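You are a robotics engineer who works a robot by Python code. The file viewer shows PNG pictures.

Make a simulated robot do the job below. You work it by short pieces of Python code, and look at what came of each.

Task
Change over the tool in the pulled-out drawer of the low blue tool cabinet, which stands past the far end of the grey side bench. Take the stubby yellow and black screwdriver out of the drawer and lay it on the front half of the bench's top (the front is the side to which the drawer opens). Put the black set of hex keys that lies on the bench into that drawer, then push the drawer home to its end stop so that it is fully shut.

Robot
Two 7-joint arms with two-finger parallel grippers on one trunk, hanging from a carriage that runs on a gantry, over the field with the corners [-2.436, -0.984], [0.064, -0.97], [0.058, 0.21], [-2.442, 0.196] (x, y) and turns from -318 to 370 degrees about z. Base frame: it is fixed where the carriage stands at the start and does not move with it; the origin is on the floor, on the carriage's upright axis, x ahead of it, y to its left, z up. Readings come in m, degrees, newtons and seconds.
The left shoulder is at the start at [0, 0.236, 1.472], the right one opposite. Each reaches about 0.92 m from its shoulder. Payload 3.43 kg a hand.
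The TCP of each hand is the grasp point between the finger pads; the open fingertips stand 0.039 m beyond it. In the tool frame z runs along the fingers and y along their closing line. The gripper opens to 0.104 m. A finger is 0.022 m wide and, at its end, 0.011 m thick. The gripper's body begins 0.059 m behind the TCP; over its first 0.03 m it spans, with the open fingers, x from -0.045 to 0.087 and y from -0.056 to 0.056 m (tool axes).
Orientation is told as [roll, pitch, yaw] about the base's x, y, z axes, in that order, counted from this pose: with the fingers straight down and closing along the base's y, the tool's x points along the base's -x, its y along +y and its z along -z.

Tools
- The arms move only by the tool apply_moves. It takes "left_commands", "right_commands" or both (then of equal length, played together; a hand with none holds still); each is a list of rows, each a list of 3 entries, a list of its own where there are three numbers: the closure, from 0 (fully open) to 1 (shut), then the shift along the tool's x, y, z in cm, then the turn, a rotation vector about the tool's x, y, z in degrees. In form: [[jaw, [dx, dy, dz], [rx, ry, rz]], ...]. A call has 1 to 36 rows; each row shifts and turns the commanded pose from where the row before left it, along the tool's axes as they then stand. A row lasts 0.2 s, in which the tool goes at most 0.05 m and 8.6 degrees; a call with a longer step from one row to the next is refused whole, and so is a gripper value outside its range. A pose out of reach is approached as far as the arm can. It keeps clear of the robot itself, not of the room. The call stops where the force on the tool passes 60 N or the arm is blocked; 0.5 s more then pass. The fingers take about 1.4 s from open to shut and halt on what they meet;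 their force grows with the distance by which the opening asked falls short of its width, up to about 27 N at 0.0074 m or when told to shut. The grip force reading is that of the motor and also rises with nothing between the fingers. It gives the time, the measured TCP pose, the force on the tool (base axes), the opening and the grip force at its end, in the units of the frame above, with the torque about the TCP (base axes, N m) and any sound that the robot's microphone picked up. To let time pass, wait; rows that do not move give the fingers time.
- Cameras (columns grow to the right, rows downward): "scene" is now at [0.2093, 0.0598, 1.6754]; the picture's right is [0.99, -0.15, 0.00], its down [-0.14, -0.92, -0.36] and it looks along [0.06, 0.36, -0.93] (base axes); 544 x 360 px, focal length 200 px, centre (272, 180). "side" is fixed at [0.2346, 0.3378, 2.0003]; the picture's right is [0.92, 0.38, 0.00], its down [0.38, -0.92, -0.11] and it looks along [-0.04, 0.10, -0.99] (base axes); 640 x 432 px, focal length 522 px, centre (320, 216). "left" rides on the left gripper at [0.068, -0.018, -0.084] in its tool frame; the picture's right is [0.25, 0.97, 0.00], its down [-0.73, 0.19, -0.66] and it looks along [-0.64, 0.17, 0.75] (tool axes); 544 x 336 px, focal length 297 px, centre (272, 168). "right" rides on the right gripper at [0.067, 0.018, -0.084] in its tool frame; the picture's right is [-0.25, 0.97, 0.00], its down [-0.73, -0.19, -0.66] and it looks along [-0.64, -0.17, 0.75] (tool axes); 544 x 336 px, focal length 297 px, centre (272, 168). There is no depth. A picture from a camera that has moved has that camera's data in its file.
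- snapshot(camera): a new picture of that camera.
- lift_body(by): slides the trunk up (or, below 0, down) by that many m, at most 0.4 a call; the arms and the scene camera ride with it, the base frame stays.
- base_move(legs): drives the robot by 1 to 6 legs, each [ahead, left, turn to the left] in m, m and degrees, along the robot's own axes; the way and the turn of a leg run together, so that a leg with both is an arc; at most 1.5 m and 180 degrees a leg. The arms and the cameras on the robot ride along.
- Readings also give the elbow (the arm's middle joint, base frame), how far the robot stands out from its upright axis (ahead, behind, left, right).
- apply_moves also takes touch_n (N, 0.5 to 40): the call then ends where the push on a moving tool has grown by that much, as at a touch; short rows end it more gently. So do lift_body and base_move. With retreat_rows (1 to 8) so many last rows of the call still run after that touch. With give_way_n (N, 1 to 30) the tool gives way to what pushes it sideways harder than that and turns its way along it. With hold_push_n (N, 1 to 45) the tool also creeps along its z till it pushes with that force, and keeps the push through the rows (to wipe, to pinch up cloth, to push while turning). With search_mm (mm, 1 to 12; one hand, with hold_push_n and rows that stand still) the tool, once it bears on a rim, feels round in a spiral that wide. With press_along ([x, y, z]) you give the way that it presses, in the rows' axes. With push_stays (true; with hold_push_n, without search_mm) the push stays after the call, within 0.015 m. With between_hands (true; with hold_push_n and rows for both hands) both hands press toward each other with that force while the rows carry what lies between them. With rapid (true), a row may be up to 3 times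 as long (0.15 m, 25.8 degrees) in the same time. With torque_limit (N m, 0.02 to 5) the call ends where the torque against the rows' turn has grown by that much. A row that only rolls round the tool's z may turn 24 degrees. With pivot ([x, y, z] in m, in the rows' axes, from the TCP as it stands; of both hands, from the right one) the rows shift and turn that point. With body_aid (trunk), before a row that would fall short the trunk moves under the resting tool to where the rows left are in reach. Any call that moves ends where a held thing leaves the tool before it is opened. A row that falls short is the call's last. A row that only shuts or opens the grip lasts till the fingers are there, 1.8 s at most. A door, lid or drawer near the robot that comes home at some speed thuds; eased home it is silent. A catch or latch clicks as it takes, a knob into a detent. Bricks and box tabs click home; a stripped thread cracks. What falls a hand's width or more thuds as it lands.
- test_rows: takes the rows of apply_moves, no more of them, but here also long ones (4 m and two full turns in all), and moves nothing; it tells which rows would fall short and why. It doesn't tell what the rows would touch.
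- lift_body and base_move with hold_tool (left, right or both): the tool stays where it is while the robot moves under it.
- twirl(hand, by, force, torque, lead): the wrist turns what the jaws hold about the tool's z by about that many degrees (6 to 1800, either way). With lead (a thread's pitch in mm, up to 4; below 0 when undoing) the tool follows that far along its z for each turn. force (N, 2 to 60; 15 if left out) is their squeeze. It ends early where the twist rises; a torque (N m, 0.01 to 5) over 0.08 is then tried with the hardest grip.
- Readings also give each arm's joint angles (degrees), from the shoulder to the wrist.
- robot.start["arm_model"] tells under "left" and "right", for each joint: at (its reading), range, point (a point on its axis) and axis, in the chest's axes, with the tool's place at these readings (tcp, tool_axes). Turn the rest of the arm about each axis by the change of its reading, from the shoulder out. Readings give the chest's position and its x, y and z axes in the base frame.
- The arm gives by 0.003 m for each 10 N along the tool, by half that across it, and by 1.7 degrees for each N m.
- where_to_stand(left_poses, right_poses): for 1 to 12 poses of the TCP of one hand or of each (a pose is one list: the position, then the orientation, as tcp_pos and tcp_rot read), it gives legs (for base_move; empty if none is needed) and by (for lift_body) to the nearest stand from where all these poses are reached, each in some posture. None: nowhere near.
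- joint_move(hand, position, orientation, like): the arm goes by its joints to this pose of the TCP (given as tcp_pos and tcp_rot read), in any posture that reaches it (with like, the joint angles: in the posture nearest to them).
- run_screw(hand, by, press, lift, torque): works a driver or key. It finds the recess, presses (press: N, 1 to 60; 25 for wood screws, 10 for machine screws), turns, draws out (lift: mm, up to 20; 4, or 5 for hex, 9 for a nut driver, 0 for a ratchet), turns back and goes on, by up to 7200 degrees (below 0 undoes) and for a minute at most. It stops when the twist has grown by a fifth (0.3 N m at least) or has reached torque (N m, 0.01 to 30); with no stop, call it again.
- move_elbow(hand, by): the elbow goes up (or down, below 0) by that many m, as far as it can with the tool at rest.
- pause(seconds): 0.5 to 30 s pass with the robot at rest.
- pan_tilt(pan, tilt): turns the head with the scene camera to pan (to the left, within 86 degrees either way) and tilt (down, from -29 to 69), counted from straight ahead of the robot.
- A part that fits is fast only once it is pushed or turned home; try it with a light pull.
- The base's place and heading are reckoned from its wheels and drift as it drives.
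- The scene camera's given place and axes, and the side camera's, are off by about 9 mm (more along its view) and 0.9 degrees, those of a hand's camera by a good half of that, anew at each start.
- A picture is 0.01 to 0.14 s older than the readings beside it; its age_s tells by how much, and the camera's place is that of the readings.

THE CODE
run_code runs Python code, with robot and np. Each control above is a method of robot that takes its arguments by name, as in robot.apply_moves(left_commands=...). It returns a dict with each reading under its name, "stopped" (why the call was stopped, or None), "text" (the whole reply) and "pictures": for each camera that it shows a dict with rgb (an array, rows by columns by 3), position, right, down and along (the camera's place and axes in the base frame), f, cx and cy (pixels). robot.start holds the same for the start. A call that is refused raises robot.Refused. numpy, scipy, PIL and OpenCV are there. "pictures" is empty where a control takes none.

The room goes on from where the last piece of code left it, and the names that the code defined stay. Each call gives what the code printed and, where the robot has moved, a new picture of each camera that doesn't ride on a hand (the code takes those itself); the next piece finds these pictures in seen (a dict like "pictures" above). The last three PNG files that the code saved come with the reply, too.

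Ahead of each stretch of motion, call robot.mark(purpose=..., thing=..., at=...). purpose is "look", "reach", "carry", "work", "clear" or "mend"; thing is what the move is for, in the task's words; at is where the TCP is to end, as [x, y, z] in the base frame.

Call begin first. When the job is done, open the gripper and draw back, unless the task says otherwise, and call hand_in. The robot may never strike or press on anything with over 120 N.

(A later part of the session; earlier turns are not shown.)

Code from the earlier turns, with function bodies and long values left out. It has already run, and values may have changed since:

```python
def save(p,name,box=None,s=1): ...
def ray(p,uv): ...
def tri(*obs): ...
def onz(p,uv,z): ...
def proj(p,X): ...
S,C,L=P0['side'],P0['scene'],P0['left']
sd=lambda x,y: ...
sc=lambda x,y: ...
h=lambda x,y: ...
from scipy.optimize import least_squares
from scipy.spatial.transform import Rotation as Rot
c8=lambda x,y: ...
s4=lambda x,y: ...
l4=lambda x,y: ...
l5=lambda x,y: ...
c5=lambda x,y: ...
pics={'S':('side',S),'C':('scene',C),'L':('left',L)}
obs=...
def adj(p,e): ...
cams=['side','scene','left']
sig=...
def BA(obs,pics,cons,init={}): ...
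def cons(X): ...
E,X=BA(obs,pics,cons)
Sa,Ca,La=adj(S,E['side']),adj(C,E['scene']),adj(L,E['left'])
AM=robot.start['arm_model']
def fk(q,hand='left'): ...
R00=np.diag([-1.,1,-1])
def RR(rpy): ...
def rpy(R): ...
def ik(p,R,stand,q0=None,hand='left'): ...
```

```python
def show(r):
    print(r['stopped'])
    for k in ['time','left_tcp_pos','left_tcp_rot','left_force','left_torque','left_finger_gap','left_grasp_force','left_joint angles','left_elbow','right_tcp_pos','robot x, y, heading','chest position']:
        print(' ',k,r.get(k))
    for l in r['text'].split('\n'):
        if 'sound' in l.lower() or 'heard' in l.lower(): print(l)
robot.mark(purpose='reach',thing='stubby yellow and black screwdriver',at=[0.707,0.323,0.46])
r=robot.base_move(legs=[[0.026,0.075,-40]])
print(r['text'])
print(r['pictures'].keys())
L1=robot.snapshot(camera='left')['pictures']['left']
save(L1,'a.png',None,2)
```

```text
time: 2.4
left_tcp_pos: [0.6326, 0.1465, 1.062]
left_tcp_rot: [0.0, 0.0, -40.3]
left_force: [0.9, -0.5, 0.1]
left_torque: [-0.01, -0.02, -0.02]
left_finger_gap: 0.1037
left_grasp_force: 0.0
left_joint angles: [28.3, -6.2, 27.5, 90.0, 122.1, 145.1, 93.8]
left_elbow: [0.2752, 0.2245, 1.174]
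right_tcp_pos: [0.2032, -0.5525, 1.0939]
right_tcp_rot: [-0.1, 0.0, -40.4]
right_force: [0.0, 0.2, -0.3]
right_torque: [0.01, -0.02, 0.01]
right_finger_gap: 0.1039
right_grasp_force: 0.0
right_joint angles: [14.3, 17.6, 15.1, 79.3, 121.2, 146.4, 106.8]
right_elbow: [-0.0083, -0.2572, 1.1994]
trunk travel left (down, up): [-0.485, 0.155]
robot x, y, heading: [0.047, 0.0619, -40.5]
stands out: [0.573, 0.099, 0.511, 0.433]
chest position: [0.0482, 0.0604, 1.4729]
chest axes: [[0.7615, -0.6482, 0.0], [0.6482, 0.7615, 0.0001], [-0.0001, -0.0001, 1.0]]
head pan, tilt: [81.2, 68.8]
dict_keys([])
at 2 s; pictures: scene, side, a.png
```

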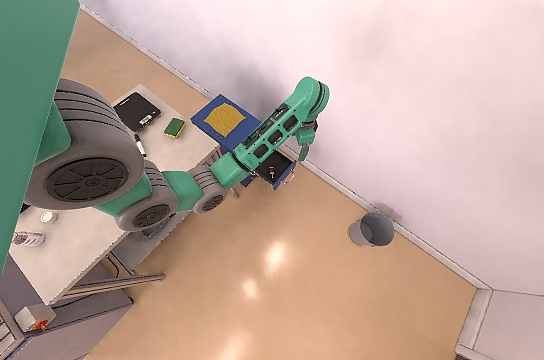

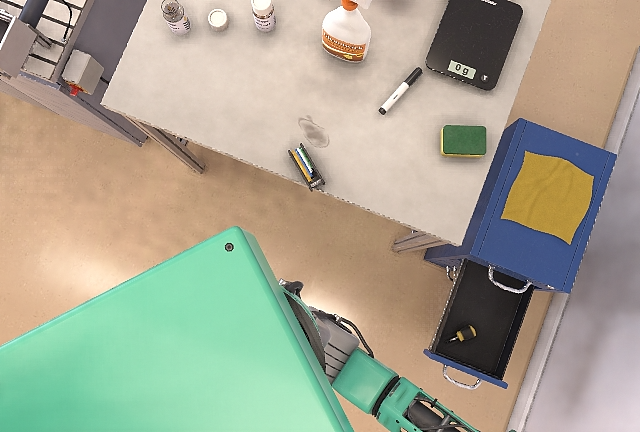

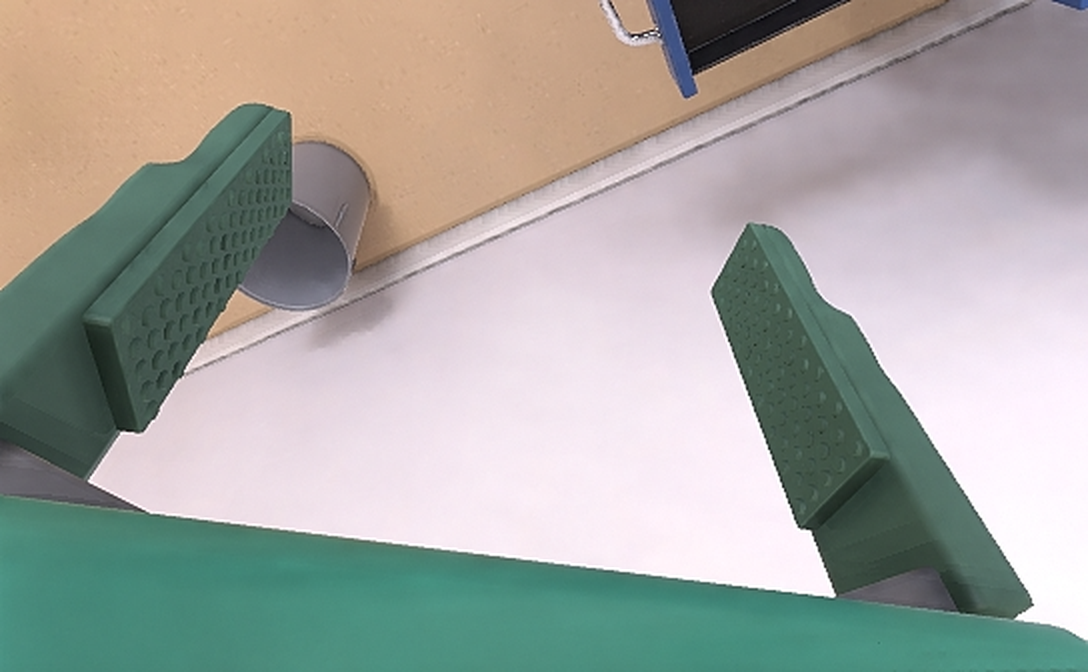

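```python
S1=seen['side'];C1=seen['scene']
r=robot.lift_body(by=-0.4);show(r)
L2=robot.snapshot(camera='left')['pictures']['left']
save(L2,'a.png',None,2)
def pose(r):return np.array(r['left_tcp_pos'],float),RR(r['left_tcp_rot'])
def rows_from(p0,R0,poses,jaws):
    rows=[];p,R=np.array(p0,float),R0
    for (q,Q),j in zip(poses,jaws):
        d=R.T@(np.array(q)-p)*100;w=np.degrees(Rot.from_matrix(R.T@Q).as_rotvec())
        rows.append([float(j),[float(v) for v in d],[float(v) for v in w]]);p,R=np.array(q,float),Q
    return rows
from scipy.interpolate import CubicSpline, PchipInterpolator
def path(p0,R0,way,R1,j0,j1,vmax=0.04,wmax=8.0,n=None,rot_span=(0,1),jaw_span=(0,1),rv=None):
    # smooth way through the points, eased at both ends
    P=np.array([p0]+list(way),float);s=np.r_[0,np.cumsum(np.linalg.norm(np.diff(P,axis=0),axis=1))]
    Ltot=s[-1];f=PchipInterpolator(s/Ltot,P) if len(P)>2 else (lambda u:P[0]+(P[1]-P[0])*u)
    w=Rot.from_matrix(R1@R0.T).as_rotvec() if rv is None else np.radians(rv)
    def build(n):
        v=np.minimum(1,np.minimum(np.arange(1,n+1),np.arange(n,0,-1))/2.2);u=np.cumsum(v)/v.sum()
        cl=lambda x,sp:np.clip((x-sp[0])/(sp[1]-sp[0]),0,1)
        poses=[(f(x),Rot.from_rotvec(w*cl(x,rot_span)).as_matrix()@R0) for x in u]
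        return rows_from(p0,R0,poses,[j0+(j1-j0)*cl(x,jaw_span) for x in u])
    if n:return build(n)
    for n in range(1,60):
        rows=build(n)
        if max(np.linalg.norm(x[1]) for x in rows)<=vmax*100 and max(np.linalg.norm(x[2]) for x in rows)<=wmax:return rows
p,R=pose(r)
rows=path(p,R,[[0.707,0.323,0.56]],RR([0,0,-132]),0,0.25)
print(len(rows),robot.test_rows(left_commands=rows+[[0.25,[0,0,10],[0,0,0]]])['text'])
```

```text
None
  time 7.7
  left_tcp_pos [0.633, 0.1466, 0.6634]
  left_tcp_rot [0.0, 0.0, -40.3]
  left_force [0.1, -0.7, -0.8]
  left_torque [0.0, 0.0, 0.02]
  left_finger_gap 0.1037
  left_grasp_force 0.0
  left_joint angles [28.3, -6.0, 27.0, 90.4, 122.1, 145.2, 93.8]
  left_elbow [0.2765, 0.224, 0.7739]
  right_tcp_pos [0.2028, -0.5547, 0.695]
  robot x, y, heading [0.047, 0.0619, -40.5]
  chest position [0.0488, 0.0594, 1.0725]
13 every row is in reach
at 8 s; pictures: scene, side, a.png
```

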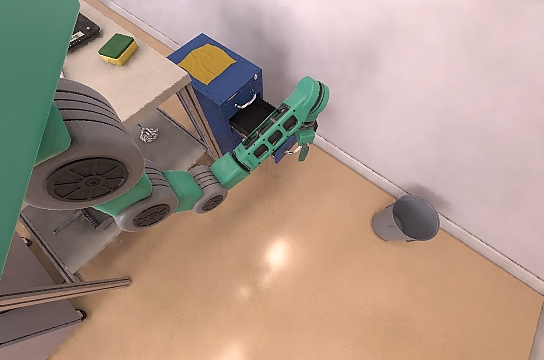

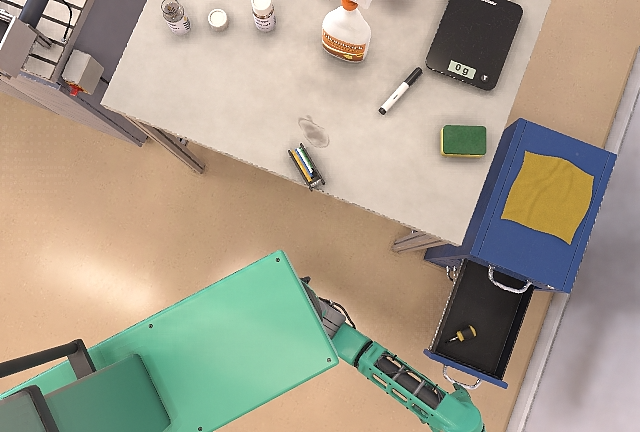

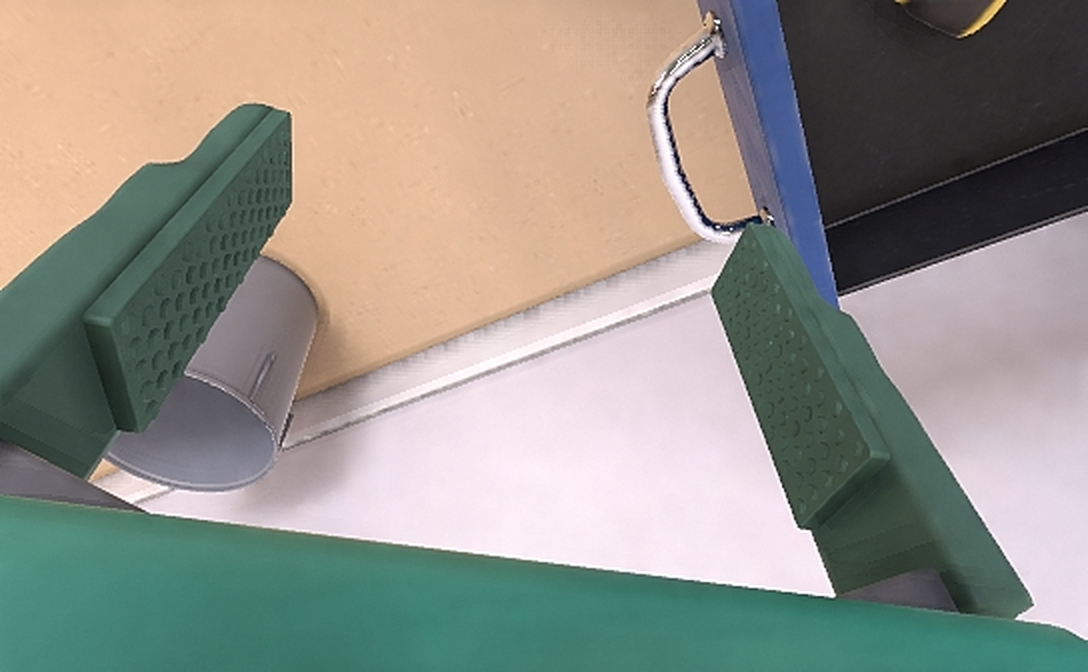

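```python
rows=path(p,R,[[0.707,0.323,0.55]],RR([0,0,-132]),0,0.3)
r=robot.apply_moves(left_commands=rows);show(r)
L3=robot.snapshot(camera='left')['pictures']['left']
save(L3,'a.png',None,2)
print(proj(adj(L3,E['left']),X['drv'])*2)
```

```text
None
  time 11.5
  left_tcp_pos [0.7062, 0.3226, 0.5486]
  left_tcp_rot [0.0, 0.0, -132.3]
  left_force [0.5, 0.6, 0.3]
  left_torque [-0.02, -0.01, -0.02]
  left_finger_gap 0.0724
  left_grasp_force 0.1
  left_joint angles [49.7, 8.9, 19.2, 63.8, 143.3, 112.3, 1.7]
  left_elbow [0.3353, 0.2614, 0.7867]
  right_tcp_pos [0.202, -0.5531, 0.6952]
  robot x, y, heading [0.047, 0.0619, -40.5]
  chest position [0.0488, 0.0594, 1.0725]
[537.25930159  92.20938619]
at 11 s; pictures: scene, side, a.png
```

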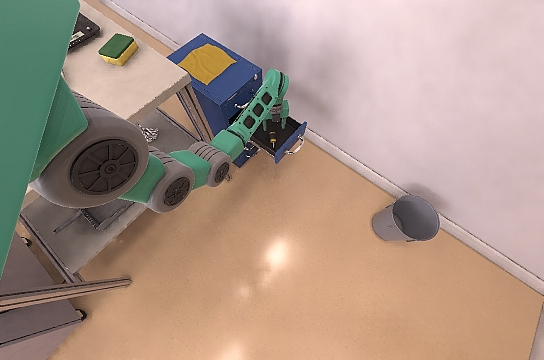

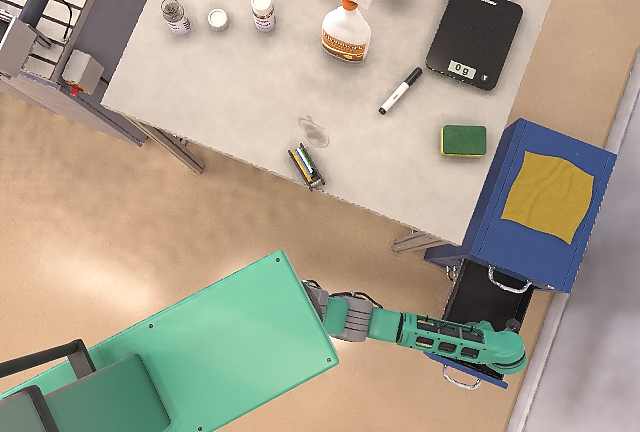

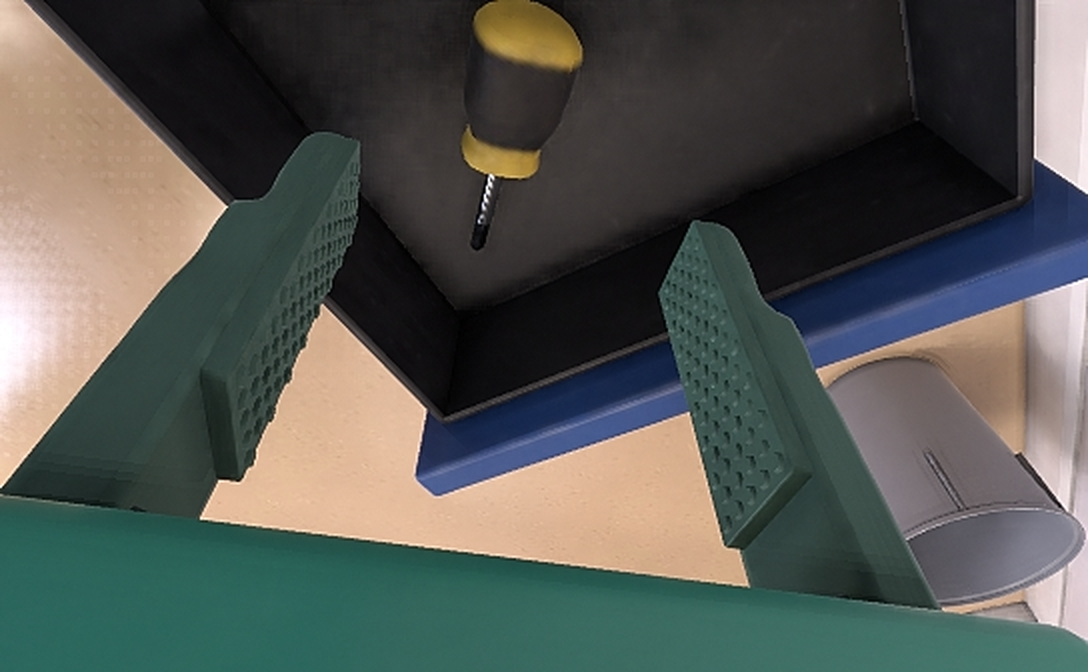

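```python
def gam(p,g=0.6):return (255*(p['rgb']/255.)**g).astype(np.uint8)
save(gam(L3),'a.png',(180,0,340,260),5)
save(gam(L3),'b.png',(400,0,544,160),5)
save(gam(L),'c.png',(130,30,290,160),7)
```

```text
at 11 s; pictures: a.png, b.png, c.png
```

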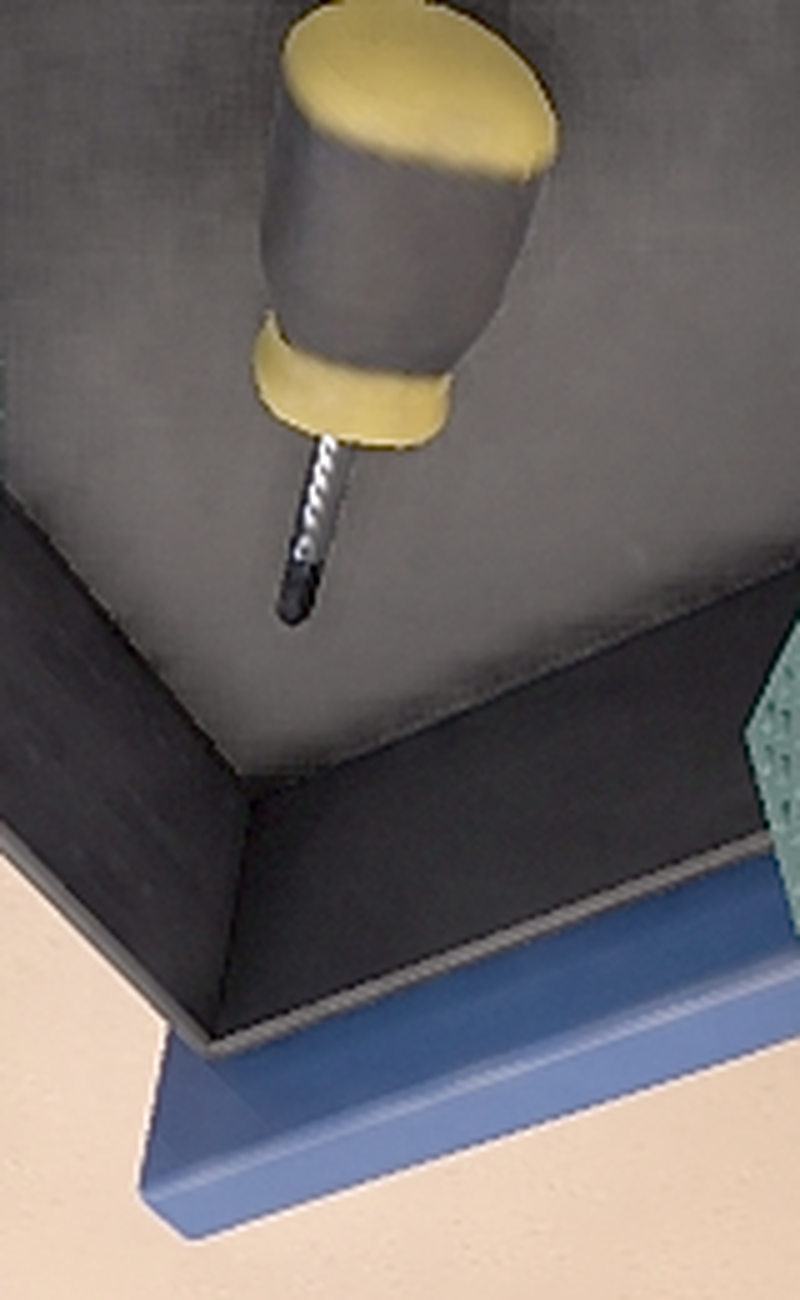

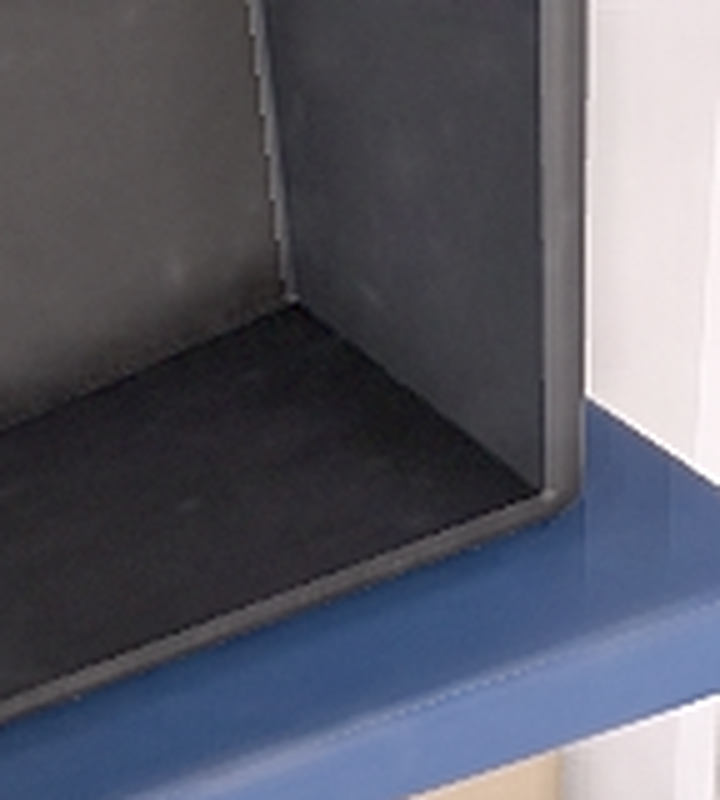

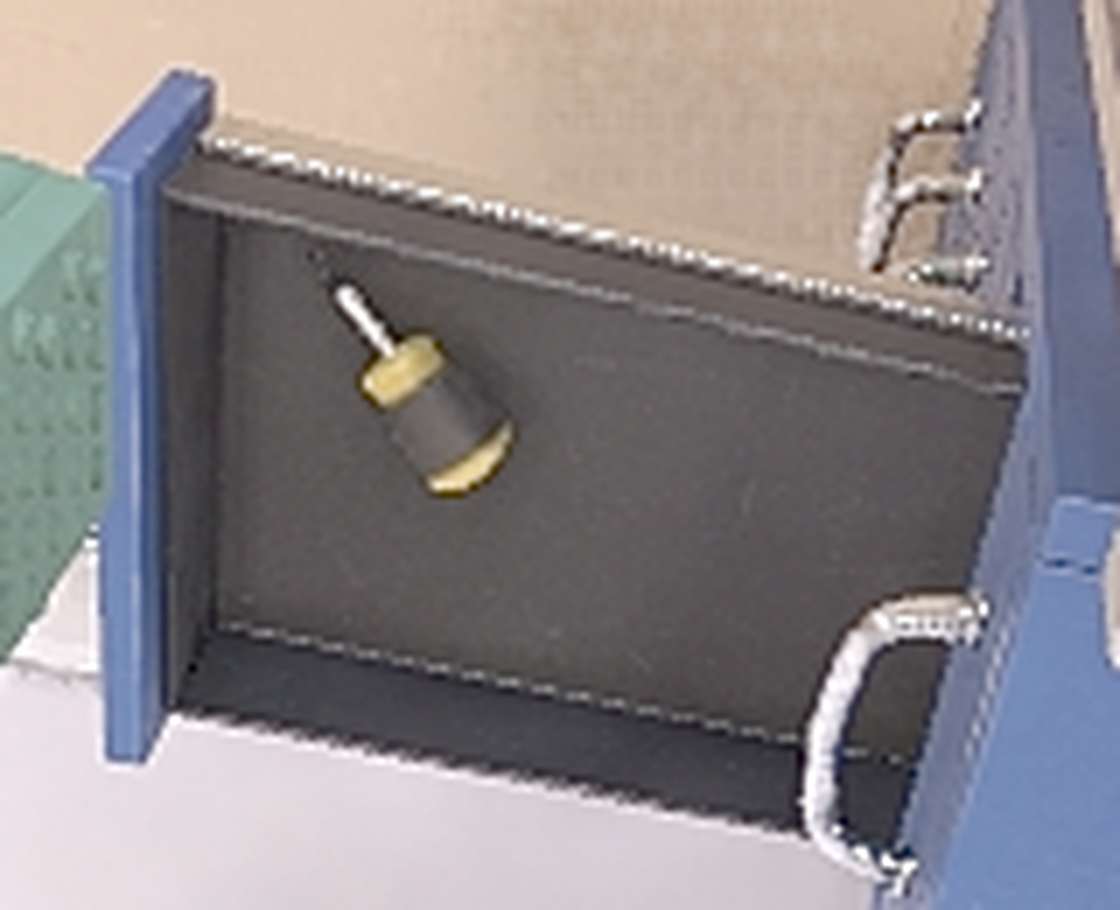

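```python
a5=lambda x,y:(180+x/5,y/5)
b5=lambda x,y:(400+x/5,y/5)
l7=lambda x,y:(130+x/7,30+y/7)
p,R=pose(r)
L3a=adj(L3,E['left'])
for sx in(1,-1):
  for sy in(-1,1):
    q=p+R@np.array([sx*.011,sy*.0362,.039]);print(sx,sy,proj(L3,q)*2,proj(L3a,q)*2)
pics['L3']=('left',L3);pics['L2']=('left',L2)
obs['d_in_fr']={'L':l7(214,628),'L3':b5(296,303)}
obs['d_top_fr']={'L':l7(168,708),'L3':b5(546,494)}
obs['d_top_fl']={'L':l7(168,194),'L3':a5(213,1045)}
obs['d_in_fl']={'L3':a5(250,792)}
obs['tip']={'S':sd(272,677),'L':l7(315,254),'L3':a5(291,622)}
obs['pan_tl_f']={'L':l7(88,170),'L3':a5(191,1242)}
obs['pan_tl_b']={'L':l7(130,178),'L3':a5(139,1192)}
obs['drv']['L3']=a5(395,215)
def cons2(X):
    z=lambda n:X[n][2]
    r=[*(X['d_in_fl']-X['d_top_fl'])[:2],*(X['d_in_fr']-X['d_top_fr'])[:2],z('d_in_fl')-z('d_in_fr'),z('d_top_fl')-z('d_top_fr'),z('pan_tl_f')-z('pan_tr'),z('pan_tl_b')-z('pan_tr')]
    return cons(X)+[v/.001 for v in r]
E2,X2=BA(obs,pics,cons2,init={'d_in_fl':[.64,.24,.42]})
L3a=adj(L3,E2['left'])
for sx in(1,-1):
  for sy in(-1,1):
    q=p+R@np.array([sx*.011,sy*.0362,.039]);print(sx,sy,proj(L3a,q)*2)
```

```text
1 -1 [385.06248124 120.05427627] [380.00599317 128.59121223]
1 1 [703.23192591 198.60096182] [696.69458923 206.82128188]
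-1 -1 [377.41588588 210.46887158] [372.32516176 218.01791804]
-1 1 [666.62718506 274.54042036] [660.59807393 281.75552586]
drv [0.7051 0.3266 0.4284] {'S': [0.2, 0.2], 'C': [-0.4, 0.1], 'L': [0.3, -0.0], 'L3': [0.0, 0.0]}
drv_neck [0.6853 0.3053 0.4273] {'S': [0.4, -0.2], 'C': [-0.1, -0.0], 'L': [-0.2, -0.3]}
pan_tr [0.8404 0.2324 0.4974] {'S': [-0.1, 0.1], 'C': [-0.3, -0.1], 'L': [-0.1, 0.3]}
pan_tl [0.6116 0.2289 0.4979] {'S': [-0.1, -0.8], 'C': [1.3, 0.8], 'L': [-0.0, -0.1]}
pan_bl [0.6113 0.2294 0.409 ] {'S': [0.1, 0.1], 'C': [-0.3, 0.2], 'L': [0.0, 0.0]}
cab_fr [0.8608 0.5267 0.6171] {'S': [-0.2, 0.2], 'C': [-0.0, 0.3], 'L': [0.3, 0.2]}
cab_fl [0.585 0.522 0.617] {'C': [0.1, -0.7], 'L': [-0.2, -0.2]}
cab_br [0.8539 0.9237 0.6172] {'S': [0.1, 0.1], 'C': [-0.4, 0.1]}
cab_bl [0.578  0.9187 0.6171] {'S': [-0.0, -0.0]}
cab_foot [0.5848 0.5215 0.0006] {'C': [-0.1, 0.6], 'L': [0.3, 0.2]}
cl_fr [0.8187 0.6459 0.6193] {'S': [-0.0, 0.1], 'C': [0.3, 0.0], 'L': [0.2, -0.1]}
cl_fl [0.6251 0.6416 0.6192] {'S': [0.0, -0.1], 'C': [0.1, 0.2]}
cl_br [0.815  0.8415 0.6189] {'S': [0.1, 0.2], 'C': [-0.4, -0.2]}
lock [0.812  0.524  0.6081] {'S': [-0.1, 0.3], 'C': [0.1, -0.5], 'L': [0.2, -0.1]}
bench_fr [0.5012 0.5031 0.8384] {'C': [0.2, -0.2], 'L': [-0.0, -0.1]}
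bench_fl [-0.3715  0.4916  0.8384] {'S': [-0.0, 0.0]}
sp1 [0.4731 0.7071 0.8681] {'S': [-0.1, 0.0], 'L': [0.0, 0.1]}
sp2 [0.3887 0.6732 0.8671] {'S': [-0.1, 0.2], 'L': [0.1, 0.1]}
sp3 [0.4513 0.7638 0.8696] {'S': [-0.1, -0.4], 'L': [-0.2, -0.1]}
marker [0.2277 0.7147 0.8474] {'S': [-0.0, -0.0], 'C': [0.1, 0.0]}
marker2 [0.2698 0.8395 0.8474] {'S': [-0.0, -0.0], 'C': [0.1, -0.0]}
disp [0.3584 0.8735 0.8538] {'S': [-0.1, -0.1], 'C': [0.3, -0.0]}
cap [-0.2017  0.7732  0.8556] {'S': [0.0, 0.0], 'C': [-0.0, 0.0]}
hexfar [0.0874 0.5772 0.8475] {'S': [0.2, 0.1], 'C': [-0.5, 0.1]}
d_in_fr [0.8294 0.2423 0.4135] {'L': [-0.3, -0.4], 'L3': [-0.0, -0.2]}
legfoot [-0.3338  0.504  -0.0019] {'S': [-0.4, 0.1], 'C': [0.6, -0.6]}
d_top_fr [0.8294 0.2427 0.4748] {'L': [0.1, 0.2], 'L3': [0.0, 0.1]}
d_top_fl [0.6256 0.2407 0.4754] {'L': [-0.2, 0.2], 'L3': [-0.1, -0.2]}
d_in_fl [0.6258 0.2415 0.4129] {'L3': [0.0, 0.2]}
tip [0.6574 0.2763 0.424 ] {'S': [-0.0, -0.2], 'L': [-0.2, 0.1], 'L3': [-0.0, -0.0]}
pan_tl_f [0.6132 0.2233 0.4979] {'L': [-0.1, -0.1], 'L3': [0.0, -0.1]}
pan_tl_b [0.6127 0.2366 0.497 ] {'L': [0.4, -0.1], 'L3': [0.1, 0.2]}
side [-0.2  3.   2.8] [-0.48 -0.11 -0.01]
scene [ 1.1 -4.7 -2.9] [0.67 1.04 0.51]
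left [ 3.2 -1.2 -1.7] [ 0.36  0.47 -0.02]
1 -1 [367.25734866 131.99315888]
1 1 [682.28133299 209.45970971]
-1 -1 [360.77898257 220.40979961]
-1 1 [647.74062582 283.63846211]
at 11 s; pictures: none, as the robot has not moved
```

```python
robot.mark(purpose='reach',thing='stubby yellow and black screwdriver',at=[0.705,0.327,0.457])
rows=path(p,R,[[0.7052,0.3268,0.457]],RR([0,0,-133]),0.3,0.35,vmax=0.025)
r=robot.apply_moves(left_commands=rows);show(r)
L4=robot.snapshot(camera='left')['pictures']['left']
save(gam(L4,.8),'a.png',None,2)
```

```text
None
  time 13.0
  left_tcp_pos [0.7052, 0.3298, 0.4569]
  left_tcp_rot [-0.3, -0.1, -132.7]
  left_force [0.0, -0.4, 0.3]
  left_torque [-0.03, 0.01, -0.04]
  left_finger_gap 0.068
  left_grasp_force 0.1
  left_joint angles [50.5, 17.2, 9.0, 51.1, 152.3, 92.8, 9.5]
  left_elbow [0.3543, 0.2664, 0.791]
  right_tcp_pos [0.202, -0.553, 0.6952]
  robot x, y, heading [0.047, 0.0619, -40.5]
  chest position [0.0488, 0.0594, 1.0725]
at 13 s; pictures: scene, side, a.png
```

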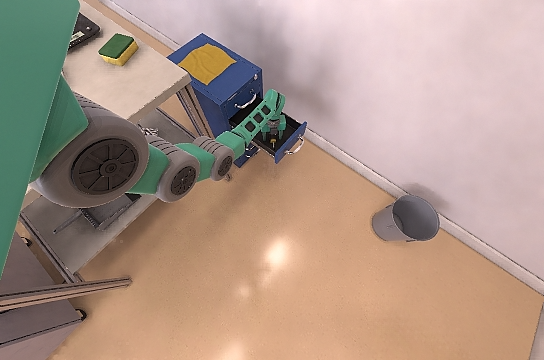

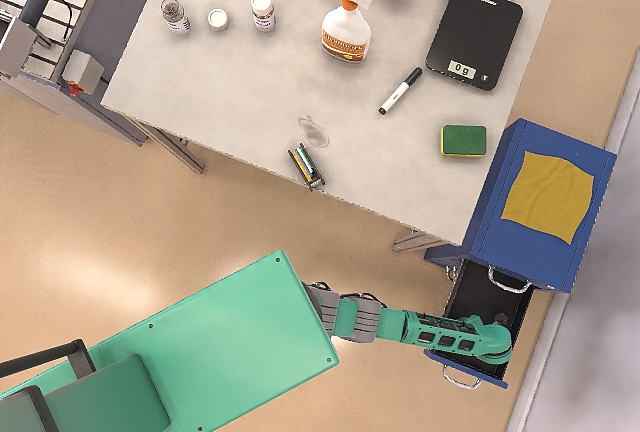

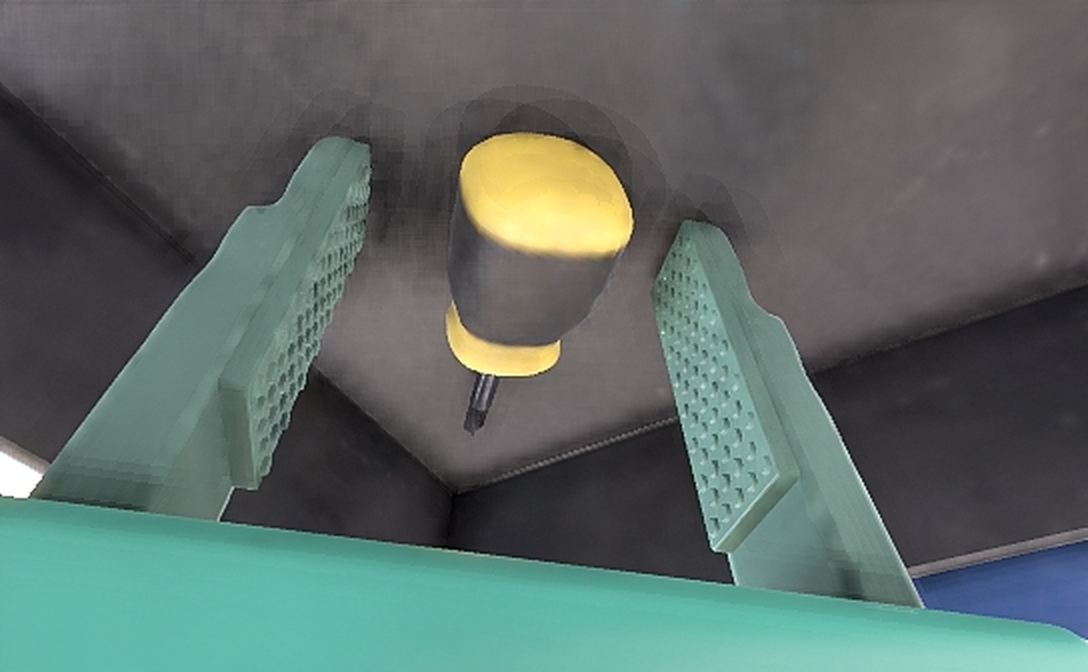

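```python
L4a=adj(L4,E2['left'])
print('floor corner',tri((L3a,a5(250,792)),(L4a,h(454,493)),))
print('tip',tri((L3a,a5(291,622)),(L4a,h(472,433))))
print('butt',tri((L3a,a5(420,85)),(L4a,h(546,194))))
p,R=pose(r)
for uv in [h(546,194),h(533,262),h(472,433)]:
    q=onz(L4a,uv,.428);print(q,(R.T@(q-p)).round(4))
```

```text
floor corner (array([0.6266, 0.2418, 0.4132]), array([0.0006, 0.0006]))
tip (array([0.6563, 0.2746, 0.4208]), array([0.0002, 0.0002]))
butt (array([0.7159, 0.3393, 0.4289]), array([0., 0.]))
[0.7157 0.3388 0.428 ] [0.0138 0.0018 0.0289]
[0.7054 0.3254 0.428 ] [-0.003   0.0033  0.0289]
[0.6616 0.2815 0.428 ] [-0.065   0.0009  0.029 ]
at 13 s; pictures: none, as the robot has not moved
```

```python
r=robot.apply_moves(left_commands=[[1,[0,0,0],[0,0,0]]]);show(r)
L5=robot.snapshot(camera='left')['pictures']['left']
save(gam(L5,.8),'a.png',None,2)
```

```text
None
  time 14.8
  left_tcp_pos [0.7051, 0.3297, 0.457]
  left_tcp_rot [-0.3, -0.3, -132.8]
  left_force [0.0, -0.8, -0.3]
  left_torque [0.02, -0.03, -0.02]
  left_finger_gap 0.0358
  left_grasp_force 25.9
  left_joint angles [50.5, 17.2, 9.0, 51.2, 152.3, 92.8, 9.5]
  left_elbow [0.3531, 0.2638, 0.7907]
  right_tcp_pos [0.202, -0.553, 0.6952]
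  robot x, y, heading [0.047, 0.0619, -40.5]
  chest position [0.0488, 0.0594, 1.0725]
at 15 s; pictures: scene, side, a.png
```

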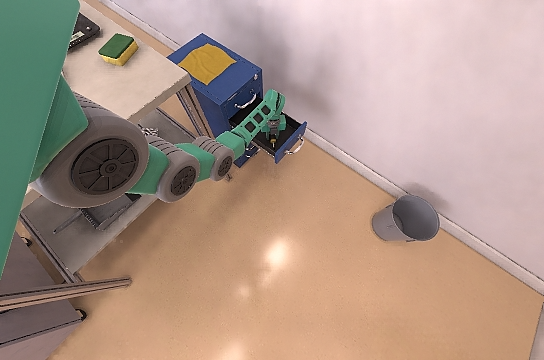

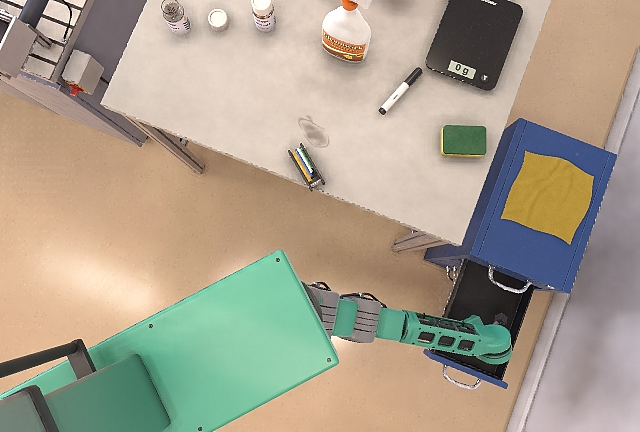

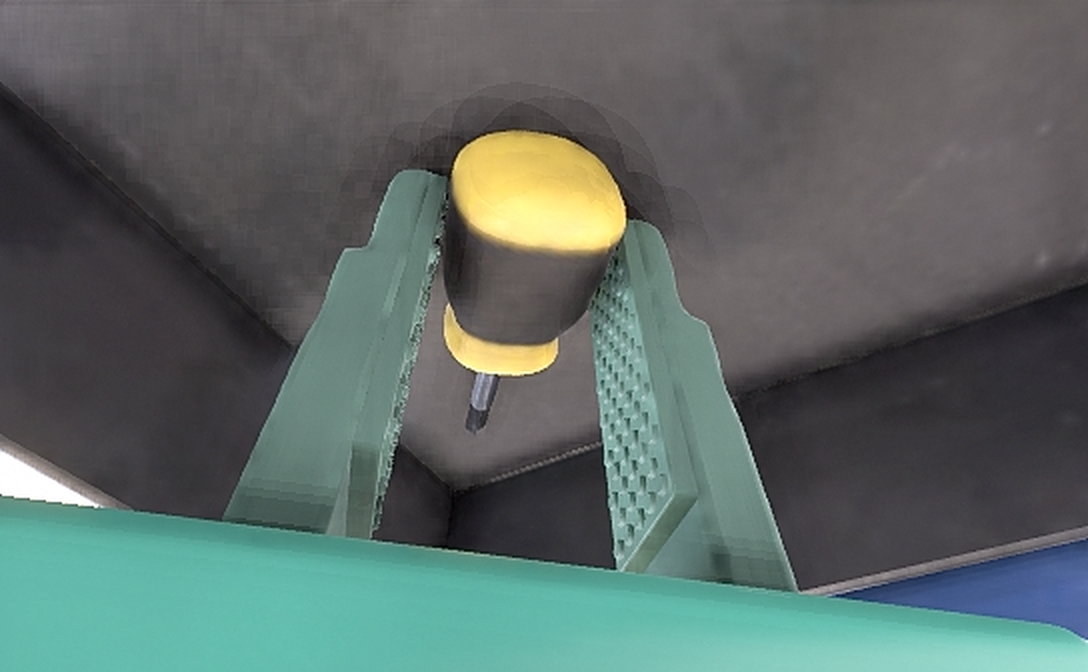

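```python
robot.mark(purpose='carry',thing='stubby yellow and black screwdriver',at=[0.31,0.60,0.882])
p,R=pose(r)
r=robot.apply_moves(left_commands=path(p,R,[p+[0,0,0.115]],R,1,1,vmax=0.03));show(r)
L6=robot.snapshot(camera='left')['pictures']['left']
save(gam(L6,.8),'a.png',None,2)
if r['stopped'] is None and r['left_finger_gap']>0.03:
    r=robot.lift_body(by=0.4);show(r)
    L7=robot.snapshot(camera='left')['pictures']['left']
    save(gam(L7,.8),'b.png',None,2)
```

```text
None
  time 16.4
  left_tcp_pos [0.7064, 0.3281, 0.5736]
  left_tcp_rot [-0.1, 0.1, -132.9]
  left_force [0.4, -0.2, -0.5]
  left_torque [0.0, -0.03, 0.0]
  left_finger_gap 0.0358
  left_grasp_force 25.7
  left_joint angles [50.4, 7.5, 22.0, 65.7, 140.7, 117.0, -2.1]
  left_elbow [0.3315, 0.2649, 0.7883]
  right_tcp_pos [0.202, -0.5531, 0.6952]
  robot x, y, heading [0.047, 0.0619, -40.5]
  chest position [0.0488, 0.0594, 1.0724]
None
  time 21.7
  left_tcp_pos [0.7049, 0.3288, 0.9716]
  left_tcp_rot [-0.1, 0.0, -132.8]
  left_force [-0.3, -0.4, -1.3]
  left_torque [0.01, -0.05, 0.04]
  left_finger_gap 0.0358
  left_grasp_force 25.5
  left_joint angles [50.4, 7.2, 22.6, 65.4, 140.6, 117.1, -2.1]
  left_elbow [0.3343, 0.2619, 1.1885]
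  right_tcp_pos [0.2015, -0.5539, 1.0923]
  robot x, y, heading [0.047, 0.0619, -40.5]
  chest position [0.0502, 0.0584, 1.4715]
at 22 s; pictures: scene, side, a.png, b.png
```

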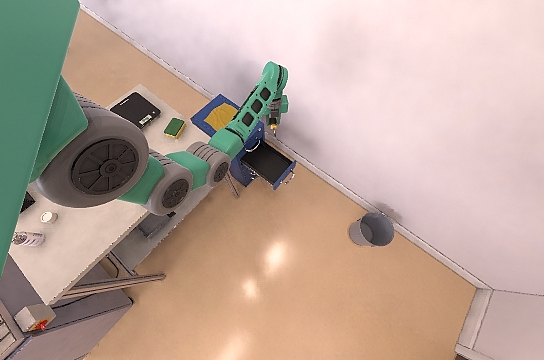

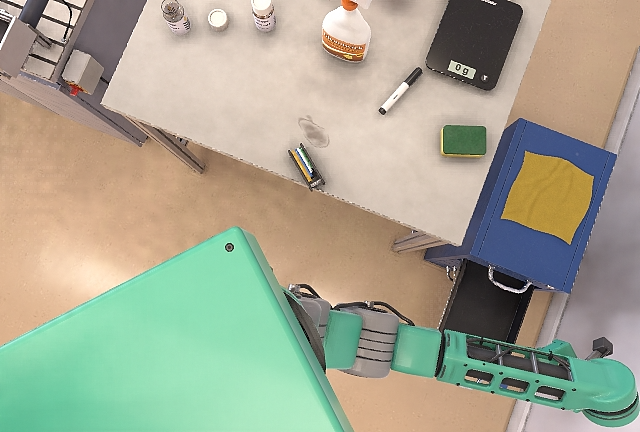

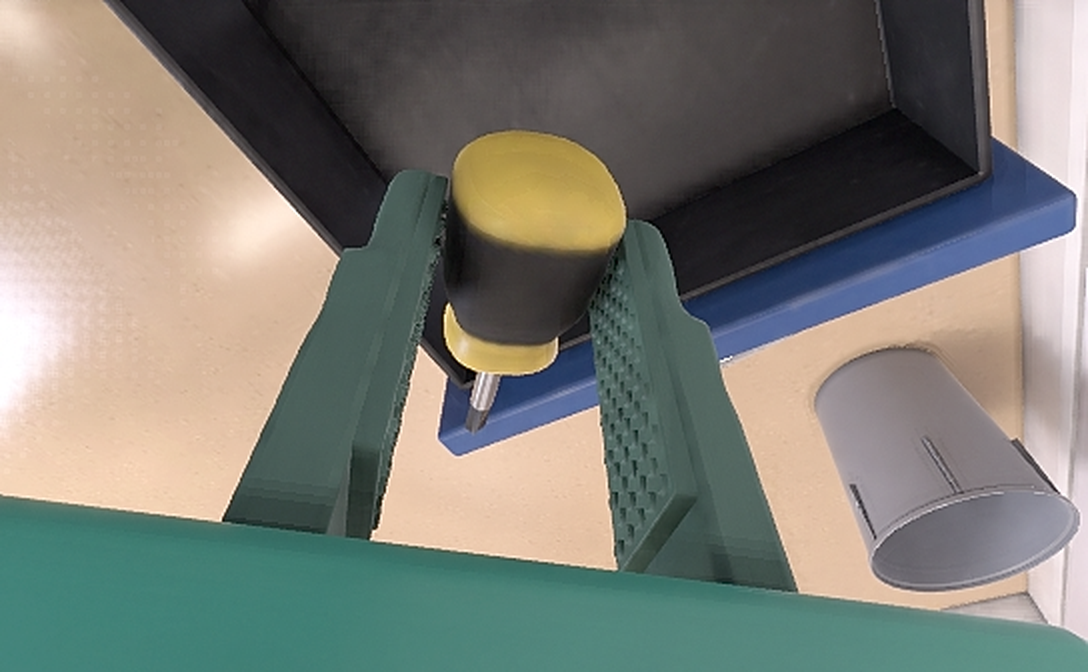

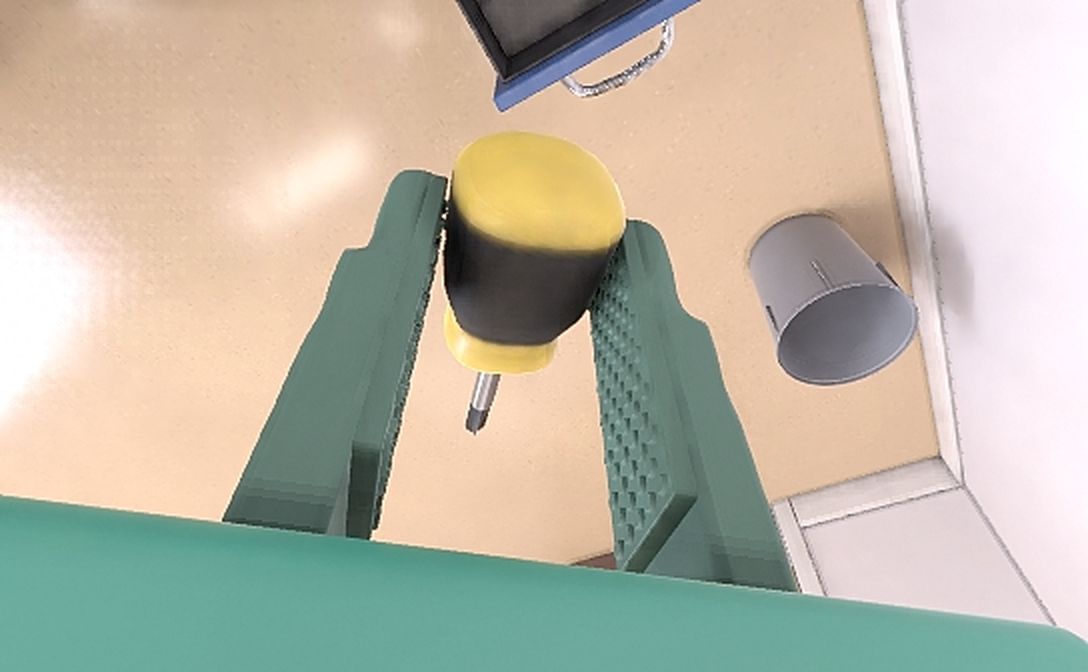

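```python
def leg(r,goal):
    x,y,hd=r['robot x, y, heading'];dh=goal[2]-hd;m=np.radians(hd+dh/2);a=np.radians(dh/2)
    d=np.array([goal[0]-x,goal[1]-y]);k=a/np.sin(a) if abs(a)>1e-6 else 1
    return [float(k*(d[0]*np.cos(m)+d[1]*np.sin(m))),float(k*(-d[0]*np.sin(m)+d[1]*np.cos(m))),float(dh)]
lg=leg(r,(0.0,-0.037,1.5));print(lg)
r=robot.base_move(legs=[lg]);show(r)
L8=robot.snapshot(camera='left')['pictures']['left']
save(gam(L8,.9),'a.png',None,2)
```

```text
[-0.011547461179132218, -0.11139349880226838, 42.0]
None
  time 24.2
  left_tcp_pos [0.3145, 0.595, 0.972]
  left_tcp_rot [0.0, 0.0, -91.3]
  left_force [-0.3, 0.2, -0.6]
  left_torque [-0.01, -0.02, -0.01]
  left_finger_gap 0.0358
  left_grasp_force 26.2
  left_joint angles [50.4, 7.2, 22.6, 65.4, 140.6, 117.1, -2.1]
  left_elbow [0.0789, 0.2977, 1.1918]
  right_tcp_pos [0.5214, -0.3997, 1.0947]
  robot x, y, heading [0.0046, -0.0429, 1.2]
  chest position [0.0005, -0.0425, 1.4716]
at 24 s; pictures: scene, side, a.png
```

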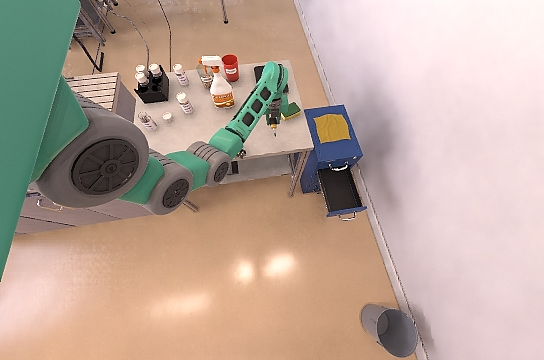

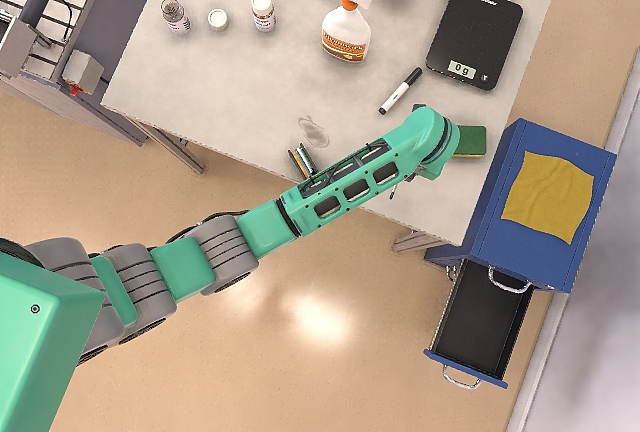

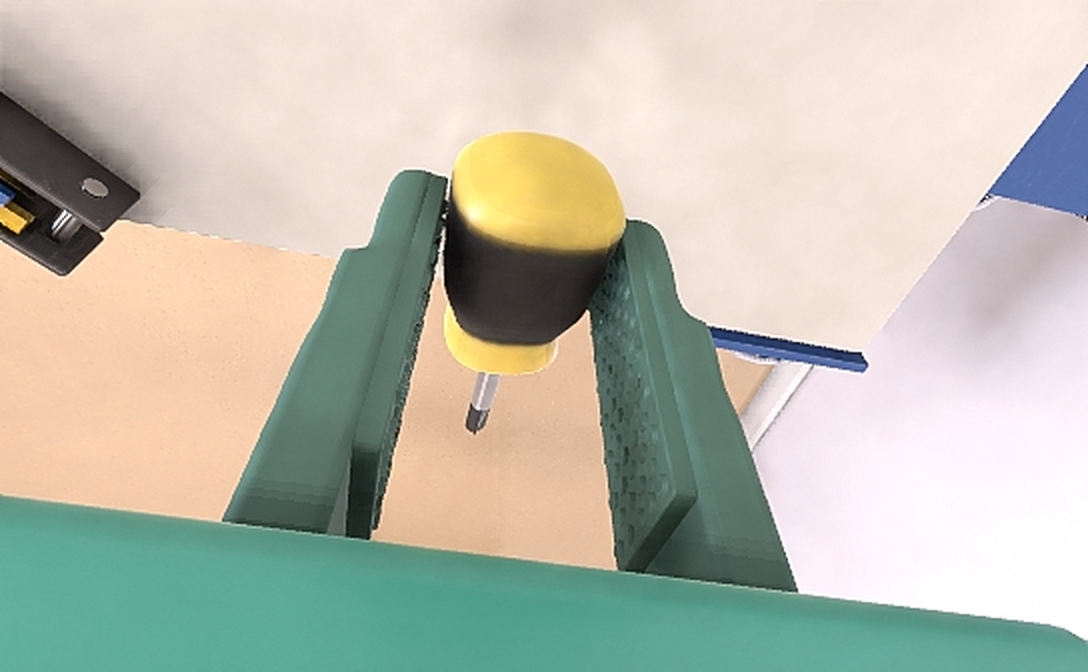

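```python
L8a=adj(L8,E2['left'])
print('edge',onz(L8a,h(130,221),.838),onz(L8a,h(862,352),.838),onz(L8a,h(1087,65),.838))
p,R=pose(r)
rows=path(p,R,[[0.312,0.61,0.894]],RR([0,0,-75]),1,1,vmax=0.025)
r=robot.apply_moves(left_commands=rows);show(r)
L9=robot.snapshot(camera='left')['pictures']['left']
save(gam(L9,.9),'a.png',None,2)
r=robot.apply_moves(left_commands=[[1,[0,0,0.25],[0,0,0]]]*9,touch_n=3);show(r)
L10=robot.snapshot(camera='left')['pictures']['left']
save(gam(L10,.9),'b.png',None,2)
```

```text
edge [0.1653 0.5049 0.838 ] [0.5015 0.5101 0.838 ] [0.5004 0.6482 0.838 ]
None
  time 25.6
  left_tcp_pos [0.3097, 0.61, 0.8936]
  left_tcp_rot [0.2, 0.2, -74.9]
  left_force [-0.7, -0.5, -0.5]
  left_torque [0.02, 0.01, 0.0]
  left_finger_gap 0.0358
  left_grasp_force 25.5
  left_joint angles [51.9, 15.2, 12.5, 55.5, 149.3, 99.7, 21.4]
  left_elbow [0.0871, 0.3157, 1.1923]
  right_tcp_pos [0.5216, -0.3996, 1.0948]
  robot x, y, heading [0.0045, -0.043, 1.2]
  chest position [0.0005, -0.0426, 1.4716]
stopped in row 9 (left hand): the force on the tool changed by as much as was asked; the commanded pose now lies on the row's line, as far along as the tool got
  time 27.8
  left_tcp_pos [0.3126, 0.6091, 0.8784]
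  left_tcp_rot [0.1, 0.2, -75.0]
  left_force [-0.9, -0.9, 0.0]
  left_torque [-0.02, -0.05, -0.01]
  left_finger_gap 0.0358
  left_grasp_force 25.4
  left_joint angles [51.7, 17.0, 10.6, 52.9, 150.9, 96.1, 23.1]
  left_elbow [0.0897, 0.3173, 1.1894]
  right_tcp_pos [0.5215, -0.3995, 1.0948]
  robot x, y, heading [0.0045, -0.043, 1.2]
  chest position [0.0005, -0.0426, 1.4716]
at 28 s; pictures: scene, side, a.png, b.png
```

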